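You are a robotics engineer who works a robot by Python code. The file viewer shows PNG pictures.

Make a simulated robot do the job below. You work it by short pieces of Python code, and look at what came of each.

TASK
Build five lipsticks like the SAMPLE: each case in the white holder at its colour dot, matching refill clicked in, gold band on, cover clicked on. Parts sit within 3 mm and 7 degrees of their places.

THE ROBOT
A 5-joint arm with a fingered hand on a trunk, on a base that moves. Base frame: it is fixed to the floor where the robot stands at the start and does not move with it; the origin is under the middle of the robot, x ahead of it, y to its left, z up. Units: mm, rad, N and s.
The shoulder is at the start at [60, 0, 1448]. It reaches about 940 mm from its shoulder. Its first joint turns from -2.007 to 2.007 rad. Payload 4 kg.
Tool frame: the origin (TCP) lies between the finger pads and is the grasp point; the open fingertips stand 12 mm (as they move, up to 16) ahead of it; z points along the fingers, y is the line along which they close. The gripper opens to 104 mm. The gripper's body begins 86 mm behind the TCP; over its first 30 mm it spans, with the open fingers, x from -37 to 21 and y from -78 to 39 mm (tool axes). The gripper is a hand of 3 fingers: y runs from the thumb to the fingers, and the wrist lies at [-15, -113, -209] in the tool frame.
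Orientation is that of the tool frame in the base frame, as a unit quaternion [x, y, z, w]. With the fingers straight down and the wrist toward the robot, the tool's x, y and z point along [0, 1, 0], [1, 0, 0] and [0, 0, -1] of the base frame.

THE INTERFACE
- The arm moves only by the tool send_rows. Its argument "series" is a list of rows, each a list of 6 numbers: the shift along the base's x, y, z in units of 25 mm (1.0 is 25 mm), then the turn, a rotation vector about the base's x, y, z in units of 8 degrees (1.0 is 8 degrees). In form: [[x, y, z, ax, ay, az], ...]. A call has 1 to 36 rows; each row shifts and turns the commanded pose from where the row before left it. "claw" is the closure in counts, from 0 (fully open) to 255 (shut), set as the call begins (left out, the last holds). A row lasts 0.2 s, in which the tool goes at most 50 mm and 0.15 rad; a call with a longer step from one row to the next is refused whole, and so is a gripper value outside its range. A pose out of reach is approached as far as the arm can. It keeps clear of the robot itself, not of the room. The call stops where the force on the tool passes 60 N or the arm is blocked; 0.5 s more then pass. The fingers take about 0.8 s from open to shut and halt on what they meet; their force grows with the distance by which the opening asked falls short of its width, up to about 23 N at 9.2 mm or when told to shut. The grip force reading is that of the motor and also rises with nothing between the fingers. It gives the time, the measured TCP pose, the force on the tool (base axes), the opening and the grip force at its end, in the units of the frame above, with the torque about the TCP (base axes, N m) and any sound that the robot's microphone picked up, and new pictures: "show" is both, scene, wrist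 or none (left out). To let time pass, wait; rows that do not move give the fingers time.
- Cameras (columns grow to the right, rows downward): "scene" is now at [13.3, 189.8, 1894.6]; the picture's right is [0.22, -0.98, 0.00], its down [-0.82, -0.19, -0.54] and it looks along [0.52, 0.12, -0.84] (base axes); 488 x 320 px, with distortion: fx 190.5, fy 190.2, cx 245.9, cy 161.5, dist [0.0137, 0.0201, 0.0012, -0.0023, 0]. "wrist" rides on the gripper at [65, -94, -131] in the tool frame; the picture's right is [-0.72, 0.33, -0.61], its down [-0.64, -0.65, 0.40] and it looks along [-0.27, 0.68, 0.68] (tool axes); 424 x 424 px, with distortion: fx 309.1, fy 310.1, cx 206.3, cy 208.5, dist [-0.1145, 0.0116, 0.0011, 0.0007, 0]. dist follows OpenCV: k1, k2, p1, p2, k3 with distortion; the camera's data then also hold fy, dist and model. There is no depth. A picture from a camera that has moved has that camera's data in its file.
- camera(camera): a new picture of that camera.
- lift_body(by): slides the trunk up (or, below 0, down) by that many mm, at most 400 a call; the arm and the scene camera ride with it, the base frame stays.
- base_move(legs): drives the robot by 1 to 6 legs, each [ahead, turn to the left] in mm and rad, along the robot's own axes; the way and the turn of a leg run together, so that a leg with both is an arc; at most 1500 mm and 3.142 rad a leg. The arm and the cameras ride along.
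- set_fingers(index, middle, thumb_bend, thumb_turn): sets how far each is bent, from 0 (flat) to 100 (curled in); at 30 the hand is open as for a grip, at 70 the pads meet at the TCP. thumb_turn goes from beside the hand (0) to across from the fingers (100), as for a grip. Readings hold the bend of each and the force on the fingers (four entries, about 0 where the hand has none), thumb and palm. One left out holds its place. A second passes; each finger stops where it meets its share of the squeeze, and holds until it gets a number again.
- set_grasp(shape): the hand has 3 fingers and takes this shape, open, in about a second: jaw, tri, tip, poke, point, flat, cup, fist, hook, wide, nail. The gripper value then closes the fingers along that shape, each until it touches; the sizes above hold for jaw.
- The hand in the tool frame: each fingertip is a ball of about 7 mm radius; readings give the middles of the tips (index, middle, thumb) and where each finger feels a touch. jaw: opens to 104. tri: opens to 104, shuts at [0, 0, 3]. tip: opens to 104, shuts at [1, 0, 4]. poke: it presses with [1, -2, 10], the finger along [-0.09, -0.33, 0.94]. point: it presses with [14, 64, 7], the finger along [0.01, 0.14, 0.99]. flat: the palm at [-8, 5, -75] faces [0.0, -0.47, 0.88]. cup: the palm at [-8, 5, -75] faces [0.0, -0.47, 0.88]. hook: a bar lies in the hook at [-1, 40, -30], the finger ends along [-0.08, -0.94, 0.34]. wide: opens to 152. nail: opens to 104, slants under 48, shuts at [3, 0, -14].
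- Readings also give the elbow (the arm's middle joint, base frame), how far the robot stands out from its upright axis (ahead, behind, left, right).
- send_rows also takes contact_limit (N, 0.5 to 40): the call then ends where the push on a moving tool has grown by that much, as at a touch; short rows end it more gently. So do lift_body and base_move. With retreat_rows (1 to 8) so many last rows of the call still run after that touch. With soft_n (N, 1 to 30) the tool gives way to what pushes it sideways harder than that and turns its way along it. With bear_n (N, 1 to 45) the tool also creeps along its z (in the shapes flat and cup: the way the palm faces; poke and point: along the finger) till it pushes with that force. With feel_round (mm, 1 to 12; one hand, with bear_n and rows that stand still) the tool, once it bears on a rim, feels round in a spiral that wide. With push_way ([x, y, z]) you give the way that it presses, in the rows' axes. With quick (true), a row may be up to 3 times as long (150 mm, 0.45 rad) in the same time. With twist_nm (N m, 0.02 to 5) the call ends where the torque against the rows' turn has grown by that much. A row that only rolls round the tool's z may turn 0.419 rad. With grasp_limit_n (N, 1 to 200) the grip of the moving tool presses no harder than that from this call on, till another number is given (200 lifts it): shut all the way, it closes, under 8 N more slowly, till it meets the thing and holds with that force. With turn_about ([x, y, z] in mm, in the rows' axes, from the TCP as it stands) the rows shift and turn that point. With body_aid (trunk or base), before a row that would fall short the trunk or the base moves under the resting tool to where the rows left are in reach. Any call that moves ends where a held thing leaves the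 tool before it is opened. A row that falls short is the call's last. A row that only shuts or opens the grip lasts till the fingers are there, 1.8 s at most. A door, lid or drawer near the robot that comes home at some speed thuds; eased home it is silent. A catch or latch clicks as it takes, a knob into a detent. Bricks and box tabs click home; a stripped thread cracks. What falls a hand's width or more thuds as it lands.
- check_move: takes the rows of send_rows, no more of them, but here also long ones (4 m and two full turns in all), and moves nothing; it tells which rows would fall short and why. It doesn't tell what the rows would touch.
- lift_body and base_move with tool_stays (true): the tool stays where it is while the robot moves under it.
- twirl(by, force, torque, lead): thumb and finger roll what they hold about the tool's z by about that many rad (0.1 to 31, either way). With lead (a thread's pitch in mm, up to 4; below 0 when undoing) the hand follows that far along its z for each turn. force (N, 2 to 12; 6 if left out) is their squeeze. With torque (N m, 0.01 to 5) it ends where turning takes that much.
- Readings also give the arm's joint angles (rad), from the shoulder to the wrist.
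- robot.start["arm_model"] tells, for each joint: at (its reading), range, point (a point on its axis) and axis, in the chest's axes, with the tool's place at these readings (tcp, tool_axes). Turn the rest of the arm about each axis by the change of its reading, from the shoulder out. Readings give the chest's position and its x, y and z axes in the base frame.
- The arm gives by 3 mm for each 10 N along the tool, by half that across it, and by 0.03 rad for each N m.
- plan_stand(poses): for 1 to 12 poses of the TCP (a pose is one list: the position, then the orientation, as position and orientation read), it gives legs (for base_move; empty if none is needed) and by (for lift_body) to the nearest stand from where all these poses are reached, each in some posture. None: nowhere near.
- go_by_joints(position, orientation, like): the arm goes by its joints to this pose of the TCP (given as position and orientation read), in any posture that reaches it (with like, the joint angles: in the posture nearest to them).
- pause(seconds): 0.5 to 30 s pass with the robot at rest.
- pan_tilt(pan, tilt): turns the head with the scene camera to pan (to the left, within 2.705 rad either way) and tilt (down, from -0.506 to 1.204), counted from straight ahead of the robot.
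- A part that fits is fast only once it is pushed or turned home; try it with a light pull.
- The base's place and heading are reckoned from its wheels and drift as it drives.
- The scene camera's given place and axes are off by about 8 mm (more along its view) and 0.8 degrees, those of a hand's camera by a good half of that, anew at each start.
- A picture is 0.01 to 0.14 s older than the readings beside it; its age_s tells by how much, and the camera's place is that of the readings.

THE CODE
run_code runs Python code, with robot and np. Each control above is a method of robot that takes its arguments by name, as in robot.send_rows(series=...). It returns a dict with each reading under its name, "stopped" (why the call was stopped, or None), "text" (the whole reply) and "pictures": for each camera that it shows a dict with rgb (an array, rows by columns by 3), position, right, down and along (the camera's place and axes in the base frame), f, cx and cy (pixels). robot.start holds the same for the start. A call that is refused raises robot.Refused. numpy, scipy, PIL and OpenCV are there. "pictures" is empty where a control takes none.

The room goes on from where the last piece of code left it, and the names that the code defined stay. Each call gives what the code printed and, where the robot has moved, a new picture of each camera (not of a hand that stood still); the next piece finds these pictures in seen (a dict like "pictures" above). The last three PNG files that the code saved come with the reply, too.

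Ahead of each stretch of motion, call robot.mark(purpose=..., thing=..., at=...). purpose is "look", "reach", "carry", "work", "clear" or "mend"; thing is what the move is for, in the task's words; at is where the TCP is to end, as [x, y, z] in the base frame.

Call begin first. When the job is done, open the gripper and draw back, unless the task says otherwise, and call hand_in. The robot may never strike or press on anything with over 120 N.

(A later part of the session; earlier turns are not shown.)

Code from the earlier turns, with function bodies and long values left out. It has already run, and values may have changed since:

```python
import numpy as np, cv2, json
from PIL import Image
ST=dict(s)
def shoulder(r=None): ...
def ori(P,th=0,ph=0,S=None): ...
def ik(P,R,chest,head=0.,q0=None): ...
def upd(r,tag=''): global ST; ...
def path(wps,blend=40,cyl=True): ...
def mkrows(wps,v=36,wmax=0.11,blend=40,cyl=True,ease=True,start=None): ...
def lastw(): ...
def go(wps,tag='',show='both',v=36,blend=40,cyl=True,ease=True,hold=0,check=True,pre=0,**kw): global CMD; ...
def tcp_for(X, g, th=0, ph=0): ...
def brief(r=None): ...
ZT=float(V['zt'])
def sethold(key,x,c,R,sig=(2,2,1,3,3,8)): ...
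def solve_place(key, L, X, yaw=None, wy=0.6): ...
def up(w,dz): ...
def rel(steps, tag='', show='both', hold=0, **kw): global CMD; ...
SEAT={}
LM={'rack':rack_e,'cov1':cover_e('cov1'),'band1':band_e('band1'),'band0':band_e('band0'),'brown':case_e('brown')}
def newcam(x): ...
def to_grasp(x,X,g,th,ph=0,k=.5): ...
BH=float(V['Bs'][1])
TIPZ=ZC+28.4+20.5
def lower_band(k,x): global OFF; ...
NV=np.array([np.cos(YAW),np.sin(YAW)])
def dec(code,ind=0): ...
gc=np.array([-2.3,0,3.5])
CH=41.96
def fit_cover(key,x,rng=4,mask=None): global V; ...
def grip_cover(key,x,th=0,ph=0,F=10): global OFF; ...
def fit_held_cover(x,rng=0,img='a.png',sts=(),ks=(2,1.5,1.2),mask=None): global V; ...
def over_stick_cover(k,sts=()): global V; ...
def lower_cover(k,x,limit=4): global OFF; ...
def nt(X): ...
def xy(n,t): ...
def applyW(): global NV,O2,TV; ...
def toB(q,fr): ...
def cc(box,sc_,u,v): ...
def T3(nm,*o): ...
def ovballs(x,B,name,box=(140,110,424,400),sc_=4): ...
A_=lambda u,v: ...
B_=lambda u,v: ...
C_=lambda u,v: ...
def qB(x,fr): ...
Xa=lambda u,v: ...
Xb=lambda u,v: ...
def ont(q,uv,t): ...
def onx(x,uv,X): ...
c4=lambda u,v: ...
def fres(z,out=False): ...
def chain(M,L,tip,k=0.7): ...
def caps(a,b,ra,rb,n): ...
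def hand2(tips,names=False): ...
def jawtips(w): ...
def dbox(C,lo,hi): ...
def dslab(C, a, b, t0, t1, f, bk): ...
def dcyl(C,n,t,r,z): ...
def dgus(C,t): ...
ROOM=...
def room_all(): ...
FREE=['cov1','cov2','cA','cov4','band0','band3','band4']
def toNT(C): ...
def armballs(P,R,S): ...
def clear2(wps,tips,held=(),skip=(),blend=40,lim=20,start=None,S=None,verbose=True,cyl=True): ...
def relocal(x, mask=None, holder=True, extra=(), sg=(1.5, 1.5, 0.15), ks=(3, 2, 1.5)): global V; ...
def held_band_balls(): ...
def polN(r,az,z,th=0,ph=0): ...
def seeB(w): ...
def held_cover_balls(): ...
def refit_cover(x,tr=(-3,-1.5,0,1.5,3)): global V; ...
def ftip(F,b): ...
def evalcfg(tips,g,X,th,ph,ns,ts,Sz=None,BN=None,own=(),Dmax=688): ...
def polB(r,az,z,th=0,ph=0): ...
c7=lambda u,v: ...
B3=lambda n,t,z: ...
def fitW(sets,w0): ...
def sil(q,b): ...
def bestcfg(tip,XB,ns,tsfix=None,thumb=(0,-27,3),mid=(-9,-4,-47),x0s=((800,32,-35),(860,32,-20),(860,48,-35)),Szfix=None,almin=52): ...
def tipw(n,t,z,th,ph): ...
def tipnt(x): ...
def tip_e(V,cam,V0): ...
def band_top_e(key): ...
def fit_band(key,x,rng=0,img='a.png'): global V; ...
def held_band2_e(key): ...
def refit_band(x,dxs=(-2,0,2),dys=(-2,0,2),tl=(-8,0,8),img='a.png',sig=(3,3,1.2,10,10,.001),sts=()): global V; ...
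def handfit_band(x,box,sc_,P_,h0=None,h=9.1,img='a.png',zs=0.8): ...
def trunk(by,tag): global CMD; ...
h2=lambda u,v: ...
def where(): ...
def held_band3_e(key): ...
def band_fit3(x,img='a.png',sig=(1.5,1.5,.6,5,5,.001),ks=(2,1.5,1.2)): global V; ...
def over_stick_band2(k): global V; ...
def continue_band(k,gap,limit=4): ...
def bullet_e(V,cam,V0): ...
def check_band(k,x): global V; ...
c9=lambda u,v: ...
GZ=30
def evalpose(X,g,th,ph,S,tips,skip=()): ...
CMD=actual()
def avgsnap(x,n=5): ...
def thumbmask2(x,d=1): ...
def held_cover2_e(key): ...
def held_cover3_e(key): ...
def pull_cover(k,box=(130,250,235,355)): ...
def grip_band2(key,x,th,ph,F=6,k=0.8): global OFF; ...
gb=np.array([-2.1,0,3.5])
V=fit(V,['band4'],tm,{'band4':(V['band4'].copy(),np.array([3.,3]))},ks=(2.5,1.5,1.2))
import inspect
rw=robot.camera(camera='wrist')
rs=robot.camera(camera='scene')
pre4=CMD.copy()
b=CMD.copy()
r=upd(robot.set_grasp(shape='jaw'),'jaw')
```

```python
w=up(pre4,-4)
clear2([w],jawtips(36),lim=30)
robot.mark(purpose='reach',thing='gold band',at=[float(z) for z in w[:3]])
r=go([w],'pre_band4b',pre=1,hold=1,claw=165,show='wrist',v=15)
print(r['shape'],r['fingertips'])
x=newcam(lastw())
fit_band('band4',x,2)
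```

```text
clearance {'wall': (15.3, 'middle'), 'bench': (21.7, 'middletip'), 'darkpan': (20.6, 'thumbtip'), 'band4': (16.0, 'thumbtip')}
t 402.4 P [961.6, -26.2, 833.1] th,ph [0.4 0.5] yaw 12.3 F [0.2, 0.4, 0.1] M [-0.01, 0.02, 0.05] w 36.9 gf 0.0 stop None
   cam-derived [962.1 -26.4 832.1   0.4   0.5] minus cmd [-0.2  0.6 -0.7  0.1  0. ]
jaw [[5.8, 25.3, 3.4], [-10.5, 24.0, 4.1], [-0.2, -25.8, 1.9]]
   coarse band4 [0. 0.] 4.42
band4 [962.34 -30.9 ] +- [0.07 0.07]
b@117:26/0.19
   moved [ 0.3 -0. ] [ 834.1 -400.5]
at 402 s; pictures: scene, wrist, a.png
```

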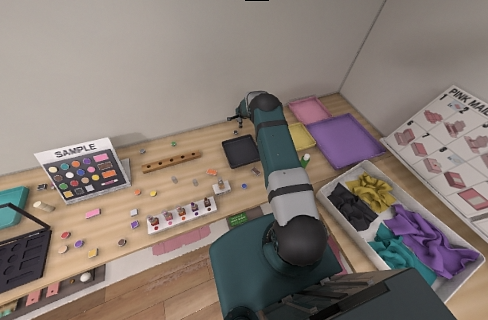

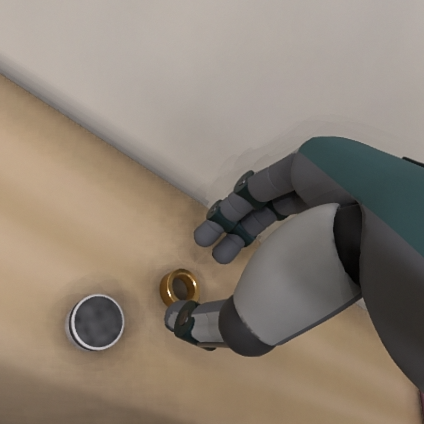

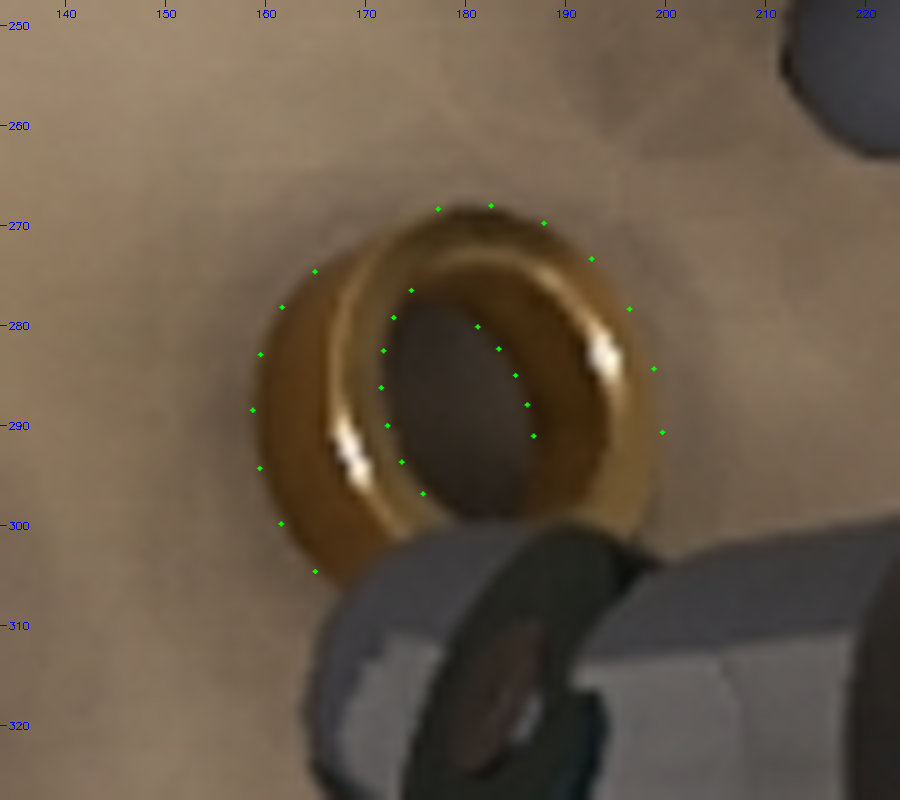

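```python
Tg=to_grasp(x,np.r_[V['band4'],ZT+7.3],gb,.3,.5,k=.8)
print(Tg)
clear2([Tg],jawtips(36),lim=30)
robot.mark(purpose='reach',thing='gold band',at=[float(z) for z in Tg[:3]])
x=grip_band2('band4',x,0.3,0.5)
print(V['h'].round(1), ST['gripper_width'], ST['finger forces'])
```

```text
Pg [961.9 -28.9 810.8] off [-0.2  0.6 -0.7]
[962.0040339  -29.36090093 811.48379414   0.3          0.5       ]
   clearance {'wall': (15.1, 'middle'), 'bench': (0.8, 'middletip'), 'darkpan': (12.9, 'thumb'), 'band4': (5.7, 'thumbtip')}
   Pg [961.9 -28.9 810.8] off [-0.2  0.6 -0.7]
t 404.5 P [962.9, -29.4, 811.9] th,ph [0.4 0.5] yaw 12.3 F [-0.7, 0.4, 0.7] M [0.02, 0.02, 0.02] w 36.9 gf 0.1 stop stopped in row 7: the force on the tool changed by as much as was asked; the commanded pose now lies on the row's line, as far along as the tool got
    ['touch: [-, -, [3.7, -30.0, 12.9]]', "stopped in row 7: the force on the tool changed by as much as was asked; the commanded pose now lies on the row's line, as far along as the tool got"]
   ff [0.0, 0.0, 0.0, 0.1, 0.9, 0.0]
   cam-derived [962.8 -29.1 812.    0.4   0.5] minus cmd [0.8 0.3 1.5 0.1 0. ]
t 406.4 P [963.0, -29.5, 812.1] th,ph [0.4 0.5] yaw 12.3 F [-1.0, -0.3, 1.1] M [0.02, 0.01, 0.01] w 16.8 gf 5.1 stop None
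    ['mean force: [-0.15, -0.04, 0.91]', 'touch: [[3.6, 9.0, 4.0], [-9.1, 9.5, 4.0], [1.2, -14.1, 5.3]]']
   ff [1.6, 1.9, 0.1, 0.0, 4.4, 0.1]
   cam-derived [962.8 -29.1 812.    0.4   0.5] minus cmd [0.8 0.3 0.3 0.1 0. ]
   tips [[5.9, 13.7, 4.2], [-10.9, 14.2, 4.4], [-0.1, -19.0, 2.8]]
   expected [-1.7 -0.9  2.9  0.   0.   0. ]
   coarse h [-0.5 -0.5] 3.75
h [-2.31 -1.14  2.96  1.19 -0.51  0.  ] +- [0.17 0.26 0.35 0.59 0.62 0.  ]
held:28/0.06
   held top [962.2 -31.6 809.1] lean(x,y) [1.1 0.7] yaw -0.0
[-2.3 -1.1  3.   1.2 -0.5  0. ] 16.8 [1.6, 1.9, 0.1, 0.0, 4.4, 0.1]
at 406 s; pictures: scene, wrist, a.png
```

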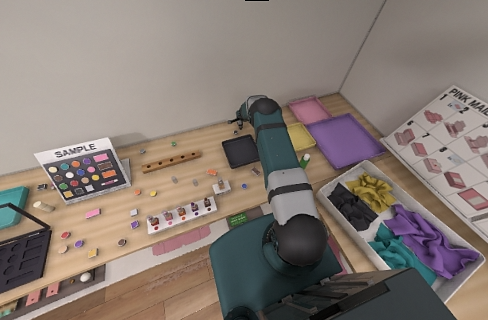

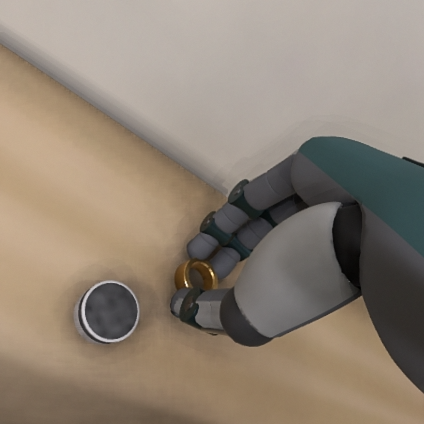

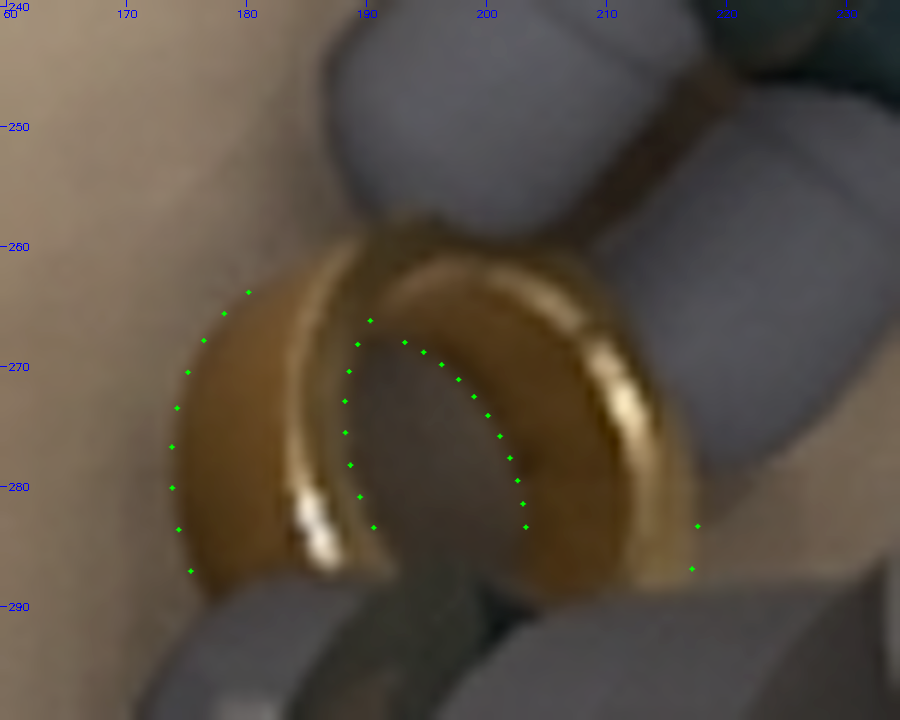

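```python
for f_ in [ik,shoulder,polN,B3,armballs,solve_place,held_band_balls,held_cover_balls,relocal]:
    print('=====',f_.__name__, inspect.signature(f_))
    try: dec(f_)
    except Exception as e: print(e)
print(LM, ROOM.keys())
```

```text
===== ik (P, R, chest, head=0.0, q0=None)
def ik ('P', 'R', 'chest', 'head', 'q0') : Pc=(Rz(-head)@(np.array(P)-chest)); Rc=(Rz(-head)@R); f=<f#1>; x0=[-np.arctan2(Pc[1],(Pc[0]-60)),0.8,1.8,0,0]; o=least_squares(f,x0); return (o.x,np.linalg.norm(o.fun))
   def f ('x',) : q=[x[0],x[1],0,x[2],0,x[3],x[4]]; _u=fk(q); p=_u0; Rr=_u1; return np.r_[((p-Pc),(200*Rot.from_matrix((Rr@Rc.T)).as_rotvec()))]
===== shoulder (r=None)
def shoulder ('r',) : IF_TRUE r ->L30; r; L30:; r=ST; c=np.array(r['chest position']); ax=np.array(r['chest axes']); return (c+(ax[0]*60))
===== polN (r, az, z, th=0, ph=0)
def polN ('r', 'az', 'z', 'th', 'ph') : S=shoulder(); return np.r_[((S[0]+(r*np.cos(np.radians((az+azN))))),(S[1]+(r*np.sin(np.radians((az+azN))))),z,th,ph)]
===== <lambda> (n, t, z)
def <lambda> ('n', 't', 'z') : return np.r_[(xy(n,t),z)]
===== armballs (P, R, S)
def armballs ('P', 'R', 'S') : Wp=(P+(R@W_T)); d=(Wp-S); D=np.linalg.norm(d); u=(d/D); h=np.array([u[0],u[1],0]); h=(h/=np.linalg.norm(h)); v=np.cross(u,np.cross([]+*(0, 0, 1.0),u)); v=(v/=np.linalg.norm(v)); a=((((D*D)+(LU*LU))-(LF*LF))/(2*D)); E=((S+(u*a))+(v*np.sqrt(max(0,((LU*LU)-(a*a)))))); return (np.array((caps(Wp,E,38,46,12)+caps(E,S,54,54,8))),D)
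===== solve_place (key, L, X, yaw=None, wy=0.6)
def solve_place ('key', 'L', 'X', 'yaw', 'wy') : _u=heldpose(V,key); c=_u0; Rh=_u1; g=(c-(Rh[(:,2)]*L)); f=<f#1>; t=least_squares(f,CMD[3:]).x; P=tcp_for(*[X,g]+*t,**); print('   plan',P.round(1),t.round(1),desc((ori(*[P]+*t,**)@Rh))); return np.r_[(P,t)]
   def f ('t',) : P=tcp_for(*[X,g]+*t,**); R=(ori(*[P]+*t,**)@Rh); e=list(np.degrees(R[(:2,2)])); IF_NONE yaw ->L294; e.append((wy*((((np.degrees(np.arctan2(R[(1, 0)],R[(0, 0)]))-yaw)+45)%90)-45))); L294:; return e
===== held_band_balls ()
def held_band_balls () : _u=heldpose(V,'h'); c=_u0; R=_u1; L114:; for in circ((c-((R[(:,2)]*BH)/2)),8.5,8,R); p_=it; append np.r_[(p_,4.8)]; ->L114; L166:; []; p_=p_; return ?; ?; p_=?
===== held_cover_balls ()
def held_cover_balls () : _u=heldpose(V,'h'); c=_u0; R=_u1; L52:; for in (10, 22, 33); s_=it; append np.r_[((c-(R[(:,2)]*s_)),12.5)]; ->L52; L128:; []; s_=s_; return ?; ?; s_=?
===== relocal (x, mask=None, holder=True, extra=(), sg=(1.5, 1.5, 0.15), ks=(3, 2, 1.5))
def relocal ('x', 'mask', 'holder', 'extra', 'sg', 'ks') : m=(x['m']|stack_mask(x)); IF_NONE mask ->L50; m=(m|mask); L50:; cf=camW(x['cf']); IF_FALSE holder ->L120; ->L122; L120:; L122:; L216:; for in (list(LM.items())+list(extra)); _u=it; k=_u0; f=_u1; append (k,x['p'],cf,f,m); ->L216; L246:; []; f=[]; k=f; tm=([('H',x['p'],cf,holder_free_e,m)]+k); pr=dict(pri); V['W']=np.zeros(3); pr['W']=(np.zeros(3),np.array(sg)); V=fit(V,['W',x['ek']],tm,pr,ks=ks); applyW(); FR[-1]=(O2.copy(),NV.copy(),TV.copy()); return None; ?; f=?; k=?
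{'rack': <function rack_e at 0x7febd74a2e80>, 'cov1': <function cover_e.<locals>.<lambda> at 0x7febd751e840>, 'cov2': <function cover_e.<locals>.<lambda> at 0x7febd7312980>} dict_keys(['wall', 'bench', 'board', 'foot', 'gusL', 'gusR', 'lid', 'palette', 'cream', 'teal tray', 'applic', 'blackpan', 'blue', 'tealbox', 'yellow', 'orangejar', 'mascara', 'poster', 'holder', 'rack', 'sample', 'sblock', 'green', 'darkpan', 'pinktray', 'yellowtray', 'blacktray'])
at 406 s; pictures: none, as the robot has not moved
```

```python
if 'band4' in FREE: FREE.remove('band4')
S0_=shoulder(); ch0=np.array(ST['chest position']); hd_=ST['robot x, y, heading'][2]
T=solve_place('h',BH,[*V['s_brown'][:2],TIPZ+3])
poses={'brown band top':up(T,13),'brown band low':up(T,-52),'brown band out':up(T,15),
 'brown cov':np.r_[V['s_brown'][:2],TIPZ+3+33+24,0,0],'brown cov low':np.r_[V['s_brown'][:2],882,0,0],
 'purple cov':np.r_[V['s_purple'][:2],TIPZ+3+33+24,0,0],'cov2':np.r_[V['cov2'],830,0,0],'cov1':np.r_[V['cov1'],830,0,0],'now+100':up(CMD,100)}
for dz in (90,100,110,120,130):
    S=S0_+[0,0,dz]; out={}
    for k,w in poses.items():
        R=ori(w[:3],w[3],w[4]); _,D=armballs(w[:3],R,S); q,e=ik(w[:3],R,ch0+[0,0,dz],hd_)
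        out[k]=(round(D),np.round(q[[1,2,3]],2).tolist())
    print(dz,out)
print([ (j['range']) for j in robot.start['arm_model']['joints']] if 'joints' in robot.start['arm_model'] else robot.start['arm_model'])
```

```text
plan [461.9  89.6 904. ] [0.9 1.7] lean(x,y) [-0.  0.] yaw 39.3
90 {'brown band top': (299, [0.95, 2.47, -0.95]), 'brown band low': (343, [1.18, 2.33, -1.04]), 'brown band out': (298, [0.94, 2.47, -0.95]), 'brown cov': (284, [0.81, 2.52, -0.83]), 'brown cov low': (324, [1.06, 2.39, -0.95]), 'purple cov': (310, [0.8, 2.44, -0.74]), 'cov2': (451, [1.2, 1.95, -0.66]), 'cov1': (525, [1.26, 1.65, -0.41]), 'now+100': (637, [1.33, 1.06, 0.1])}
100 {'brown band top': (306, [0.99, 2.45, -0.97]), 'brown band low': (350, [1.21, 2.3, -1.05]), 'brown band out': (304, [0.98, 2.45, -0.97]), 'brown cov': (289, [0.85, 2.5, -0.86]), 'brown cov low': (330, [1.09, 2.37, -0.97]), 'purple cov': (315, [0.84, 2.42, -0.77]), 'cov2': (457, [1.23, 1.93, -0.66]), 'cov1': (530, [1.28, 1.63, -0.42]), 'now+100': (640, [1.35, 1.04, 0.1])}
110 {'brown band top': (312, [1.02, 2.43, -0.99]), 'brown band low': (358, [1.24, 2.28, -1.06]), 'brown band out': (311, [1.01, 2.43, -0.98]), 'brown cov': (294, [0.89, 2.49, -0.88]), 'brown cov low': (337, [1.13, 2.35, -0.98]), 'purple cov': (320, [0.88, 2.4, -0.79]), 'cov2': (463, [1.26, 1.9, -0.67]), 'cov1': (535, [1.31, 1.61, -0.42]), 'now+100': (643, [1.38, 1.01, 0.1])}
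120 {'brown band top': (319, [1.06, 2.41, -1.0]), 'brown band low': (365, [1.27, 2.25, -1.06]), 'brown band out': (317, [1.05, 2.41, -1.0]), 'brown cov': (300, [0.92, 2.47, -0.9]), 'brown cov low': (344, [1.16, 2.33, -0.99]), 'purple cov': (326, [0.91, 2.39, -0.8]), 'cov2': (470, [1.29, 1.88, -0.67]), 'cov1': (541, [1.34, 1.58, -0.43]), 'now+100': (647, [1.41, 0.99, 0.09])}
130 {'brown band top': (325, [1.09, 2.39, -1.01]), 'brown band low': (373, [1.3, 2.23, -1.07]), 'brown band out': (324, [1.08, 2.39, -1.01]), 'brown cov': (306, [0.96, 2.45, -0.91]), 'brown cov low': (351, [1.19, 2.3, -1.0]), 'purple cov': (331, [0.95, 2.37, -0.82]), 'cov2': (476, [1.32, 1.86, -0.68]), 'cov1': (546, [1.37, 1.56, -0.43]), 'now+100': (650, [1.44, 0.96, 0.09])}
{'at': [-1.23691, 1.76243, 0.0, 2.23158, 0.0, -1.99666, 0.05376], 'range': [[-1.95477, 1.95477], [-0.31416, 2.70526], [0.0, 0.0], [0.03491, 2.56563], [0.0, 0.0], [-2.00713, 2.00713], [-3.00197, 3.00197]], 'point': [[60.0, -0.3, -99.9], [60.0, -0.3, 0.1], [92.8, 94.2, -19.3], [166.8, 307.8, -101.2], [146.9, 250.3, -204.1], [87.4, 78.8, -362.8], [108.3, 139.0, -391.7]], 'axis': [[0.0, 0.0002, -1.0], [-0.9448, 0.3276, 0.0001], [0.0, 0.0, 0.0], [-0.9448, 0.3276, 0.0001], [0.0, 0.0, 0.0], [-0.9448, 0.3276, 0.0001], [0.2983, 0.8602, -0.4136]], 'slides': [False, False, False, False, False, False, False], 'tcp': [136.9, 273.4, -491.5], 'tool_axes': [[-0.9361, 0.3482, 0.049], [0.3282, 0.8153, 0.4771], [0.1262, 0.4627, -0.8775]]}
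at 406 s; pictures: none, as the robot has not moved
```

```python
robot.mark(purpose='carry',thing='gold band',at=[float(z) for z in up(T,13)[:3]])
r=trunk(130,'trunk_up4')
print(r['gripper_width'],r['finger forces'])
T=solve_place('h',BH,[*V['s_brown'][:2],TIPZ+3])
via=np.r_[B3(545,-110,938),T[3],T[4]]
wps=[via,up(T,13)]
clear2(wps,ST['fingertips'],held=held_band_balls(),lim=45,blend=60)
rows=mkrows(wps,v=36,blend=60,cyl=True,ease=True,start=CMD); print(len(rows)); print(robot.check_move(series=rows)['text'])
```

```text
t 408.6 P [963.2, -28.7, 941.4] th,ph [0.4 0.5] yaw 12.3 F [0.1, 0.5, 0.2] M [-0.01, 0.01, 0.02] w 17.1 gf 4.0 stop None
    ['touch: [[3.6, 8.6, 3.4], [-9.2, 8.8, 4.3], [-2.5, -12.5, 2.6]]']
   chest [203.1, -227.2, 1345.4] None
17.1 [2.1, 2.0, 0.1, 0.0, 3.8, 0.0]
   plan [461.9  89.6 904. ] [0.9 1.7] lean(x,y) [0. 0.] yaw 39.4
   clearance {'wall': (24.1, 'middle'), 'stick_purple': (37.8, 'indextip'), 'stick_brown': (16.9, 'held')}
17
every row is in reach
fingertips at the last pose, as now bent (base frame): [[466.0, 105.0, 914.0], [480.0, 94.0, 914.0], [451.0, 76.0, 914.0]]
at 409 s; pictures: scene, wrist
```

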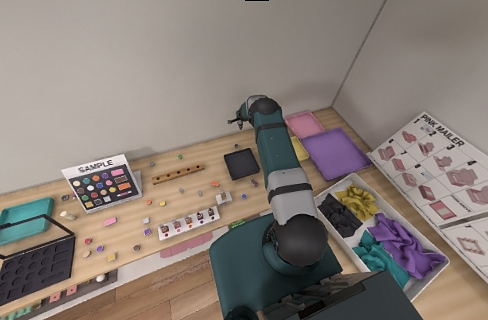

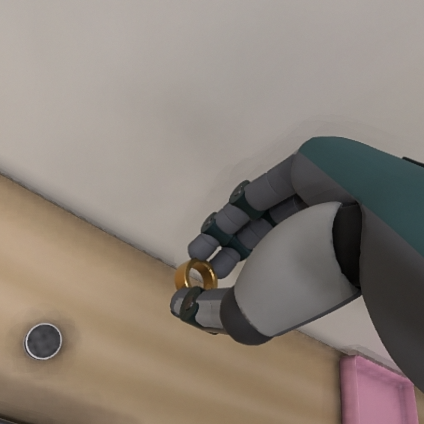

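```python
x=newcam(lastw()); band_fit3(x,img=None,sig=(0.7,0.7,0.4,2,2,0.001))
T=solve_place('h',BH,[*V['s_brown'][:2],TIPZ+3])
via=np.r_[B3(545,-110,938),T[3],T[4]]
wps=[via,up(T,13)]
robot.mark(purpose='carry',thing='gold band',at=[float(z) for z in wps[-1][:3]])
r=go(wps,'over_brown_band',v=36,blend=60,hold=1)
x,d=over_stick_band2('brown')
print(V['s_brown'],nt(V['s_brown']))
```

```text
h [-2.32 -1.07  3.02  1.32 -0.64  0.  ] +- [0.16 0.25 0.34 0.59 0.62 0.  ]
held:28/0.05
   held top [962.3 -31.6 809. ] lean(x,y) [1.2 0.9] yaw -0.0
   plan [461.9  89.6 904. ] [1.  1.8] lean(x,y) [-0.  0.] yaw 39.2
t 412.6 P [461.8, 89.2, 918.1] th,ph [0.9 1.9] yaw 51.5 F [-0.5, 0.2, -0.8] M [0.02, 0.03, -0.01] w 16.9 gf 6.2 stop None
    ['touch: [[3.4, 9.0, 4.3], [-8.4, 10.2, 4.0], [-1.9, -11.6, 2.9]]']
   cam-derived [462.6  89.6 917.9   0.9   1.9] minus cmd [ 0.8 -0.   0.9 -0.1  0.1]
h [-2.81 -0.97  3.22  0.09 -0.65 -0.  ] +- [0.16 0.25 0.34 0.59 0.52 0.  ]
held:28/0.09
   held top [464.3  87.2 914.6] lean(x,y) [-0.9 -1. ] yaw 39.2
W [ 0.47 -0.35  0.04] +- [0.38 0.38 0.05]
e119 [-0.21  0.09 -0.32 -0.91  1.97 -1.76] +- [0.32 0.35 0.3  0.66 0.61 0.76]
H:93/0.08 rack:46/0.06 cov1:32/0.07 cov2:3/0.10
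s_brown [463.25  86.09  23.82] +- [0.07 0.04 0.35]
stick@119:68/0.20
   band-axis [ 0.8   1.52 65.63] lean(x,y) [-1. -1.] yaw 39.2
[463.24690884  86.09142397  23.82463824] [423.  -93.3]
at 413 s; pictures: scene, wrist, a.png
```

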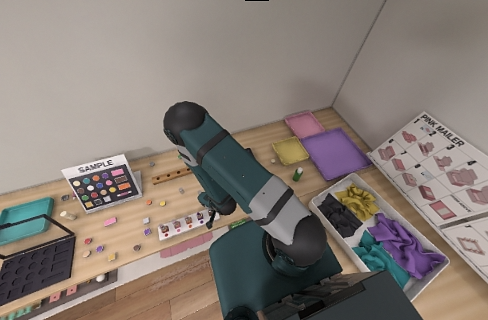

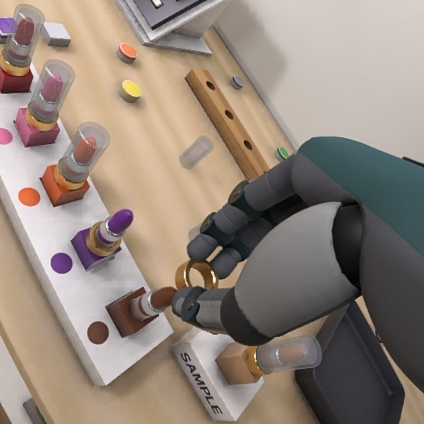

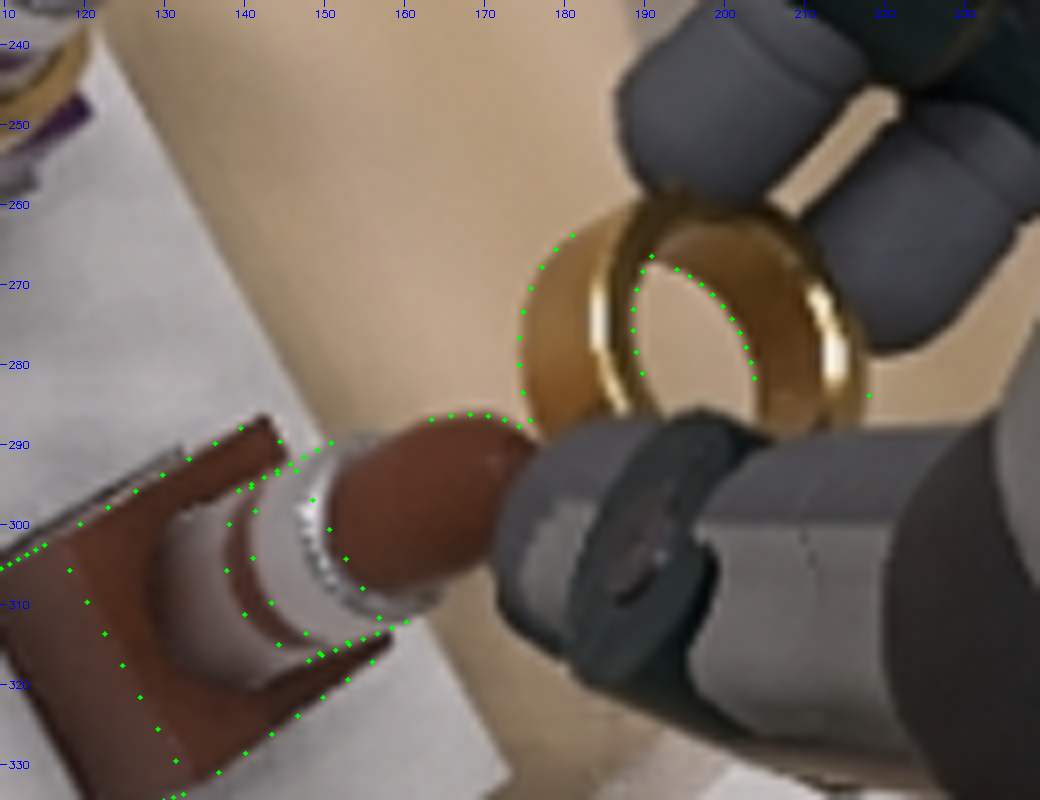

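```python
robot.mark(purpose='work',thing='gold band',at=[float(V['s_brown'][0]),float(V['s_brown'][1]),852.0])
x=lower_band('brown',x)
print(ST['ft_force'],ST['finger forces'],ST['stopped'])
```

```text
plan [461.7  88.5 897.2] [1.  0.6] lean(x,y) [0. 0.] yaw 39.0
t 416.6 P [461.8, 89.4, 852.4] th,ph [1.3 0.6] yaw 50.6 F [0.7, 0.0, 0.4] M [0.02, -0.04, -0.01] w 16.8 gf 6.0 stop stopped in row 14: the force on the tool changed by as much as was asked; the commanded pose now lies on the row's line, as far along as the tool got
    ['touch: [[3.4, 9.0, 4.5], [-7.6, 10.4, 3.7], [-1.9, -11.9, 3.4]]', "stopped in row 14: the force on the tool changed by as much as was asked; the commanded pose now lies on the row's line, as far along as the tool got"]
   ff [2.6, 3.2, 0.0, 0.0, 5.2, 0.0]
   cam-derived [461.4  88.9 852.2   1.3   0.6] minus cmd [0.1 0.6 4.9 0.1 0.2]
   gap to case top (if no slip) -0.1 []
[0.7, 0.0, 0.4] [2.6, 3.2, 0.0, 0.0, 5.2, 0.0] stopped in row 14: the force on the tool changed by as much as was asked; the commanded pose now lies on the row's line, as far along as the tool got
at 417 s; pictures: scene, wrist, a.png
```

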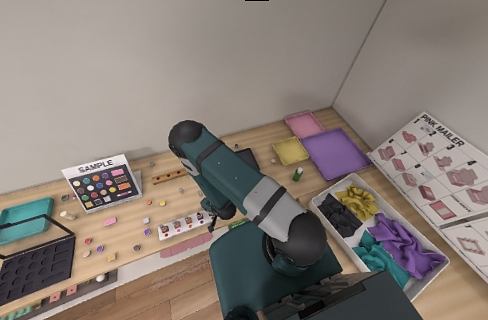

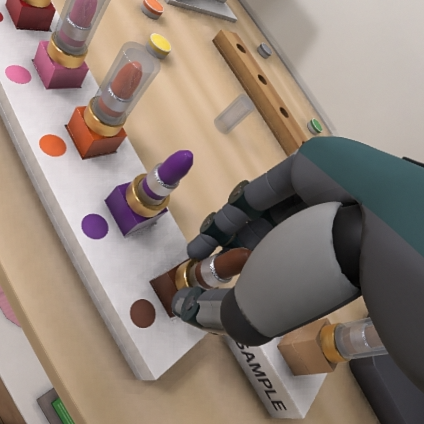

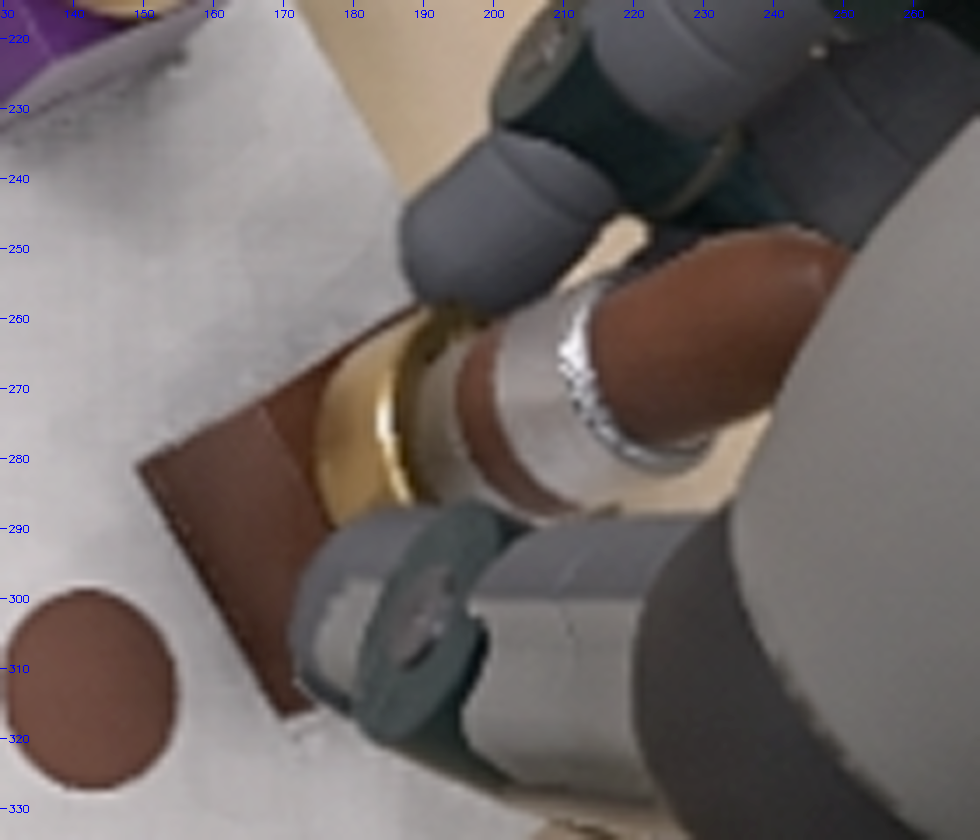

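```python
SEAT['brown']=2
print(gc,GZ,CH)
Pg=np.r_[tcp_for([*V['cov2'],ZT+GZ],gc,0,0),0,0]
w1=up(CMD,68); w2=up(Pg,62); w3=up(Pg,34)
wps=[w1,w2,w3]
clear2(wps,jawtips(36),lim=30,blend=20)
D_=path([CMD]+wps,20,True)
print(np.round([[*nt(d[:2]),d[2]] for d in D_[::max(1,len(D_)//20)]],1))
rows=mkrows(wps,v=30,blend=20,cyl=True,ease=True,start=CMD); print(len(rows)); print(robot.check_move(series=rows)['text'])
```

```text
[-2.3  0.   3.5] 30 41.96
   clearance {'holder': (18.1, 'middletip'), 'case_purple': (18.9, 'indextip'), 'stick_purple': (25.1, 'index'), 'case_brown': (5.3, 'indextip'), 'stick_brown': (9.4, 'thumbtip'), 'cov2': (18.7, 'thumbtip')}
[[422.  -90.6 851. ]
 [422.  -90.6 859.6]
 [422.  -90.6 868.2]
 [422.  -90.6 876.8]
 [422.  -90.6 885.4]
 [422.  -90.6 894.1]
 [422.5 -90.4 904.7]
 [427.1 -89.  913.5]
 [436.7 -86.2 915.9]
 [451.4 -82.2 913.3]
 [466.8 -78.3 910.4]
 [482.3 -74.7 907.5]
 [498.  -71.4 904.5]
 [513.8 -68.5 901.6]
 [529.4 -65.9 898.7]
 [540.3 -64.3 894.2]
 [545.9 -63.6 886.9]
 [546.8 -63.5 880.4]
 [546.8 -63.5 877.9]
 [546.8 -63.5 875.4]
 [546.8 -63.5 872.9]
 [546.8 -63.5 870.4]
 [546.8 -63.5 867.9]]
9
every row is in reach
fingertips at the last pose, as now bent (base frame): [[570.0, 178.0, 864.0], [583.0, 166.0, 864.0], [553.0, 150.0, 865.0]]
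at 417 s; pictures: scene, wrist
```

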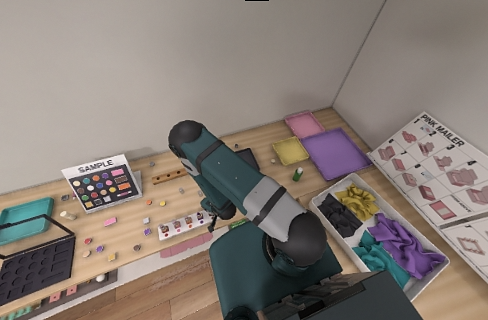

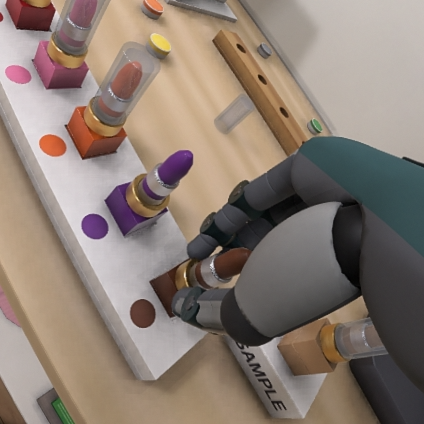

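```python
w1=up(CMD,76); w2=up(Pg,70); w3=up(Pg,34)
wps=[w1,w2,w3]
rows=mkrows(wps,v=25,blend=20,cyl=True,ease=True,start=CMD)
P_=CMD[:3]+25*np.cumsum(np.array(rows)[:,:3],0); print(np.round([[*nt(p[:2]),p[2]] for p in P_],1))
robot.mark(purpose='reach',thing='cover',at=[float(z) for z in Pg[:3]])
r=go(wps,'pre_cov2',v=25,blend=20,pre=1,claw=163,hold=1)
x=newcam(lastw())
LM.pop('cov2',None)
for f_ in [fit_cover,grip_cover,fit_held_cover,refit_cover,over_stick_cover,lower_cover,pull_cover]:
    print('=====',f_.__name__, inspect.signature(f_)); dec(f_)
```

```text
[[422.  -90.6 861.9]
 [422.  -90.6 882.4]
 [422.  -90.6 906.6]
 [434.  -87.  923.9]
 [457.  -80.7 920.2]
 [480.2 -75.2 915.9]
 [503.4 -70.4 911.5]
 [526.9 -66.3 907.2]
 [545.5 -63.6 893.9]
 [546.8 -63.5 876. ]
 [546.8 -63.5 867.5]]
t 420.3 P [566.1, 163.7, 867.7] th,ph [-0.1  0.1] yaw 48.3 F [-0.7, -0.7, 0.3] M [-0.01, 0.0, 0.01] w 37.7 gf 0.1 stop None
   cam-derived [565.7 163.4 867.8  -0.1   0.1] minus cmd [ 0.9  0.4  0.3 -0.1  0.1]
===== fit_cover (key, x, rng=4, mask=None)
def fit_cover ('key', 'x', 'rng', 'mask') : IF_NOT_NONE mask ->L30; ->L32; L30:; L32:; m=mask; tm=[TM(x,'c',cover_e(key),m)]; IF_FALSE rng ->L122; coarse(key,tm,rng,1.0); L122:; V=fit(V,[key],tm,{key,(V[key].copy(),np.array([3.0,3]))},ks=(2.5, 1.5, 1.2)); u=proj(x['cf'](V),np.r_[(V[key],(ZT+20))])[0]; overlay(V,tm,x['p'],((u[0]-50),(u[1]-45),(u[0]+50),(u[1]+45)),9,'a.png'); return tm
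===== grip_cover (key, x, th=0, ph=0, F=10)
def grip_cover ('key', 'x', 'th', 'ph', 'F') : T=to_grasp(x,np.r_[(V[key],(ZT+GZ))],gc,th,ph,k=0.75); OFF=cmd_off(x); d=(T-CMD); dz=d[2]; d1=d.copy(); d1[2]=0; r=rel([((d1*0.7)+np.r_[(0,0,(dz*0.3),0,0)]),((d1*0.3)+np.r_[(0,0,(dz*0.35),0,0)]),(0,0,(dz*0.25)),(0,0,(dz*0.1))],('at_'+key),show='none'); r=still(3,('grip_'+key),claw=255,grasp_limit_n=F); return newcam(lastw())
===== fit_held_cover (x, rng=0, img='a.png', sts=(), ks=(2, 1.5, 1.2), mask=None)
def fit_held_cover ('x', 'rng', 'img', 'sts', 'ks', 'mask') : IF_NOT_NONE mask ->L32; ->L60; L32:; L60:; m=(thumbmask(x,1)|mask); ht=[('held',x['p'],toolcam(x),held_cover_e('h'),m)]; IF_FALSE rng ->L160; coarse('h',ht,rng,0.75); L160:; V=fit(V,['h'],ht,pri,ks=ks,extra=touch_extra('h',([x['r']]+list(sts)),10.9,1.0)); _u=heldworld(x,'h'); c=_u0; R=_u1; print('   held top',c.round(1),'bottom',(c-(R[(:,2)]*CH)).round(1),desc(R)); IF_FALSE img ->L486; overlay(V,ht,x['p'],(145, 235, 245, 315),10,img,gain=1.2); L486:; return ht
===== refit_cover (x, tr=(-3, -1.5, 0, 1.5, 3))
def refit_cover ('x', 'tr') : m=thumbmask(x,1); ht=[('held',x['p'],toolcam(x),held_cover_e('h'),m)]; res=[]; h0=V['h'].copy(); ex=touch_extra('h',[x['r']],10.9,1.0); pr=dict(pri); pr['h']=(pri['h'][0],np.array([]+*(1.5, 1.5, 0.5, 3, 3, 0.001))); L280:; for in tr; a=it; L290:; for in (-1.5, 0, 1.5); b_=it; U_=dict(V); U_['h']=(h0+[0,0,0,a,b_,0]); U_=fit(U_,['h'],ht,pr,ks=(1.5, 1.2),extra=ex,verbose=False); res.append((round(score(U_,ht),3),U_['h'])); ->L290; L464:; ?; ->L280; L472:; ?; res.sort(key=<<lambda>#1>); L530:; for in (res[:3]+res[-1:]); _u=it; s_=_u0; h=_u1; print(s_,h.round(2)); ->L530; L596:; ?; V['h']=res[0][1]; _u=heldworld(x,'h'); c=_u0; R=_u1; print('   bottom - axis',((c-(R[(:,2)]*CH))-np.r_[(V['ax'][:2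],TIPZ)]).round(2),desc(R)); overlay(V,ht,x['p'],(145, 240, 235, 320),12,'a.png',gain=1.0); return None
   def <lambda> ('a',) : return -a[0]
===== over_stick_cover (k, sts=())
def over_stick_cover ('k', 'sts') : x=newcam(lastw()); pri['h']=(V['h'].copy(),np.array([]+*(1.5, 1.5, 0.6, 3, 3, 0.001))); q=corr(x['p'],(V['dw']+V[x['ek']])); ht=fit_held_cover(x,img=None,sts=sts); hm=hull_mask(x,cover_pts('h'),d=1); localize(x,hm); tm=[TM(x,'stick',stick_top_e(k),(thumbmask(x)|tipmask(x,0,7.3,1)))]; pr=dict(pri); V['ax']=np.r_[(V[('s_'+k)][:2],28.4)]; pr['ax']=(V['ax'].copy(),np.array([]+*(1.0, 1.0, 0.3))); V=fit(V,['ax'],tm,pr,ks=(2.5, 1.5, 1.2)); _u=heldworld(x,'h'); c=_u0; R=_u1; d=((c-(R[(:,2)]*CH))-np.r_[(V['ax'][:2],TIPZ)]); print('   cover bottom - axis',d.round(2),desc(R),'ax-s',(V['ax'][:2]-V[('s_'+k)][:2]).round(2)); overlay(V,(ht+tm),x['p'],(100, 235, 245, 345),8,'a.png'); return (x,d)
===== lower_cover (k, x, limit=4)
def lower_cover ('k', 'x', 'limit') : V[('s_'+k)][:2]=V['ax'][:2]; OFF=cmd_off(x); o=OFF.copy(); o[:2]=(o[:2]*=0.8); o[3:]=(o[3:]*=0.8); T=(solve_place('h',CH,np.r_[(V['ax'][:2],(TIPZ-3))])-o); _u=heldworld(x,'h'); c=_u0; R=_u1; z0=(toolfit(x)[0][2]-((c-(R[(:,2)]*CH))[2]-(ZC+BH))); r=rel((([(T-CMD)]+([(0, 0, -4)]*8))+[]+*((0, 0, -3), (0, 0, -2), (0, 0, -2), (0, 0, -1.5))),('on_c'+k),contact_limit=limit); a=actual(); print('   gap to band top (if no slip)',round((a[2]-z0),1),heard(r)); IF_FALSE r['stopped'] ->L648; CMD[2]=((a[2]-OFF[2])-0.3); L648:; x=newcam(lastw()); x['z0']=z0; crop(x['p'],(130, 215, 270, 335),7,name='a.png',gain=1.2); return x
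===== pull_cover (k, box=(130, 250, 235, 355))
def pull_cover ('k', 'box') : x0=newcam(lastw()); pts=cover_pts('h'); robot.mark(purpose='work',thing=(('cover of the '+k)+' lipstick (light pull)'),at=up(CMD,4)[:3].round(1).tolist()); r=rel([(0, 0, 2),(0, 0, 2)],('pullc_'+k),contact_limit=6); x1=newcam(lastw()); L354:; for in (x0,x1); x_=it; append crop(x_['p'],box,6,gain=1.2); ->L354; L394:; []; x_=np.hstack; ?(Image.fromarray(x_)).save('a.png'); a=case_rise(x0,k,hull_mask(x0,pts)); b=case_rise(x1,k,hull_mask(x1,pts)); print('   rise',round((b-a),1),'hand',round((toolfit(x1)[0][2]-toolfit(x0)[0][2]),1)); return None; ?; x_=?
at 420 s; pictures: scene, wrist
```

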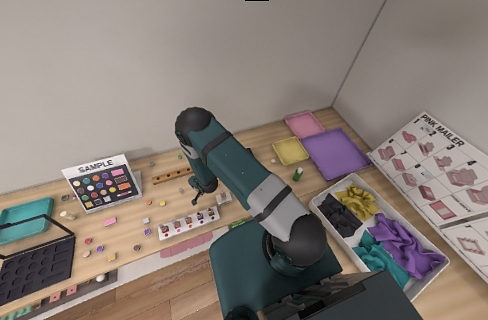

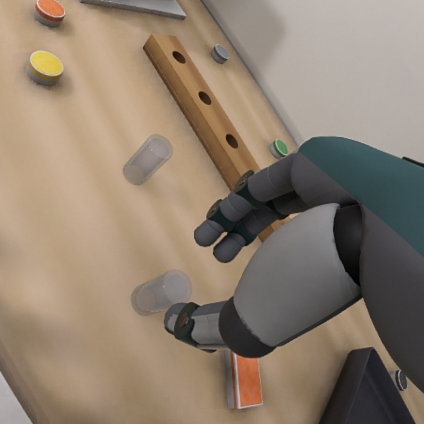

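```python
v0=V['cov2'].copy()
fit_cover('cov2',x,3); print(V['cov2']-v0, nt(V['cov2']))
ims_=[robot.camera(camera='wrist')['pictures']['wrist']['rgb'].astype(float) for i in range(8)]
av=np.mean(ims_,0)
def zoom(av,box,k=10,lo=None,hi=None):
    c=av[box[1]:box[3],box[0]:box[2]]
    lo=np.percentile(c,1) if lo is None else lo; hi=np.percentile(c,99.5) if hi is None else hi
    c=np.clip((c-lo)/(hi-lo),0,1)*255
    return cv2.resize(c.astype(np.uint8),None,fx=k,fy=k,interpolation=cv2.INTER_CUBIC)
Image.fromarray(np.hstack([zoom(av,(112,122,184,194),9),zoom(av,(125,258,197,330),9,90,190)])).save('b.png')
```

```text
coarse cov2 [0. 0.] 3.63
cov2 [566.19 161.29] +- [0.09 0.06]
c@121:26/0.10
[-0.30382475 -0.18187733] [547.4 -65.6]
at 420 s; pictures: a.png, b.png
```

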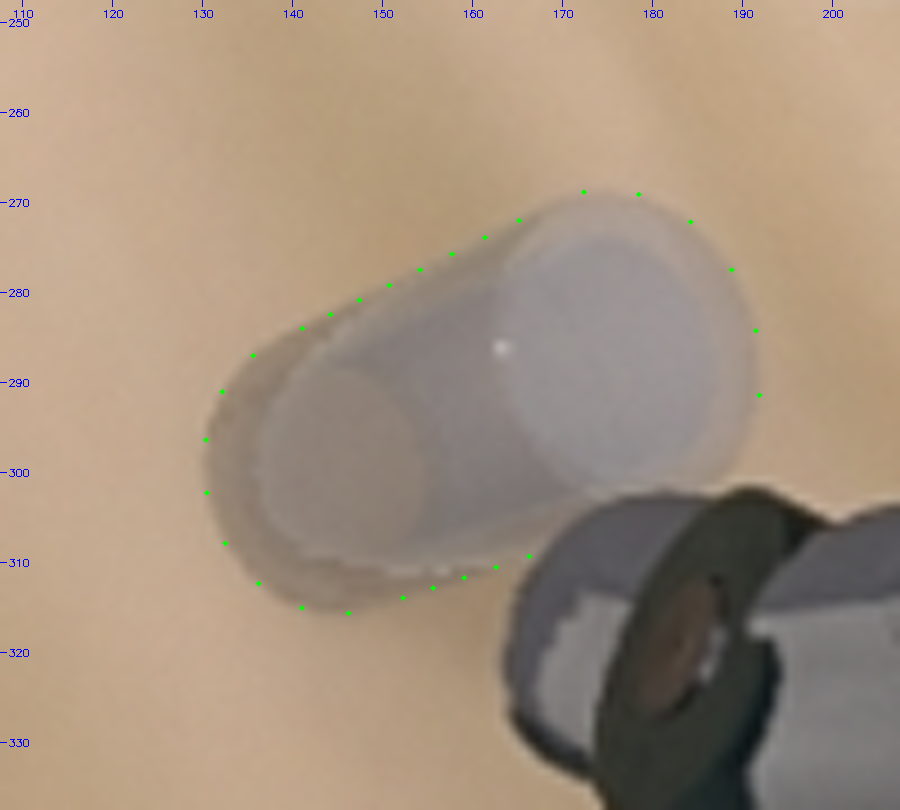

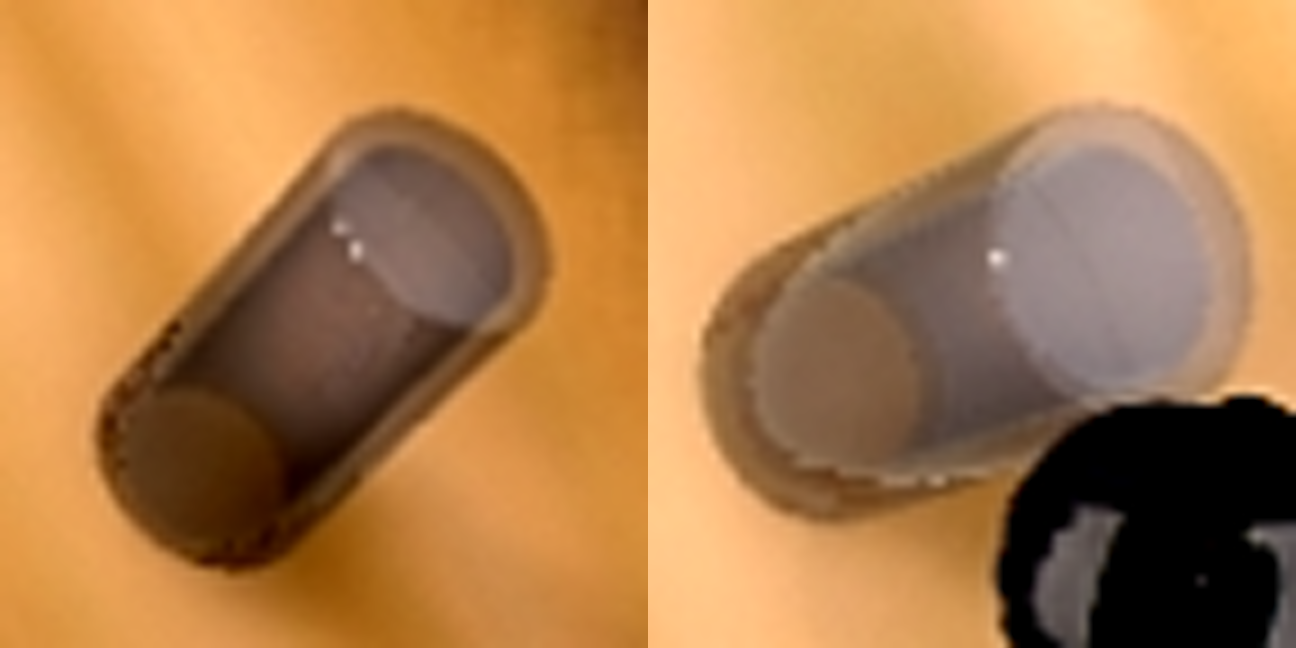

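```python
robot.mark(purpose='reach',thing='cover',at=[float(z) for z in Pg[:3]])
x=grip_cover('cov2',x,0,0)
print(ST['gripper_width'],ST['finger forces'],ST['fingertips'])
FREE.remove('cov2')
sethold('h',x,[*V['cov2'],ZT+CH],np.eye(3),sig=(2,2,.6,3,3,.001)); print(V['h'].round(1))
ht=fit_held_cover(x,rng=2)
```

```text
Pg [564.5 162.8 833.5] off [0.9 0.4 0.3]
t 421.4 P [564.8, 161.6, 833.0] th,ph [-0.1  0.1] yaw 48.3 F [0.0, -0.2, 0.6] M [0.03, -0.03, 0.01] w 37.7 gf 0.1 stop None
   ff [0.0, 0.0, 0.0, 0.1, 0.0, 0.1]
t 423.2 P [564.9, 161.7, 833.5] th,ph [-0.1  0.1] yaw 48.3 F [0.2, -0.2, 0.6] M [-0.01, 0.0, 0.0] w 13.9 gf 7.2 stop None
    ['mean force: [-0.01, 0.23, 0.3]', 'touch: [[4.1, 9.3, 4.5], [-9.2, 8.6, 4.8], [0.0, -9.8, 2.9]]']
   tips [[6.3, 14.1, 3.9], [-10.8, 14.2, 4.8], [1.3, -16.4, 2.2]] ff [3.0, 3.3, 0.1, 0.0, 6.6, 0.0] bend [65.0, 64.0, 64.0, 100.0]
   cam-derived [564.1 162.6 833.7  -0.    0.2] minus cmd [ 0.3  0.1  0.5 -0.   0.2]
13.9 [3.0, 3.3, 0.1, 0.0, 6.6, 0.0] [[6.3, 14.1, 3.9], [-10.8, 14.2, 4.8], [1.3, -16.4, 2.2]]
[-2.5  0.4 -8.3  0.   0.   0. ]
   coarse h [ 0.25 -0.5 ] 4.32
h [-2.66  0.36 -8.53  1.41  0.07 -0.  ] +- [0.27 0.42 0.4  0.39 0.26 0.  ]
held:58/0.18
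   held top [566.3 161.1 842.2] bottom [565.6 160.4 800.3] lean(x,y) [1. 1.] yaw -0.0
at 423 s; pictures: scene, wrist, a.png
```

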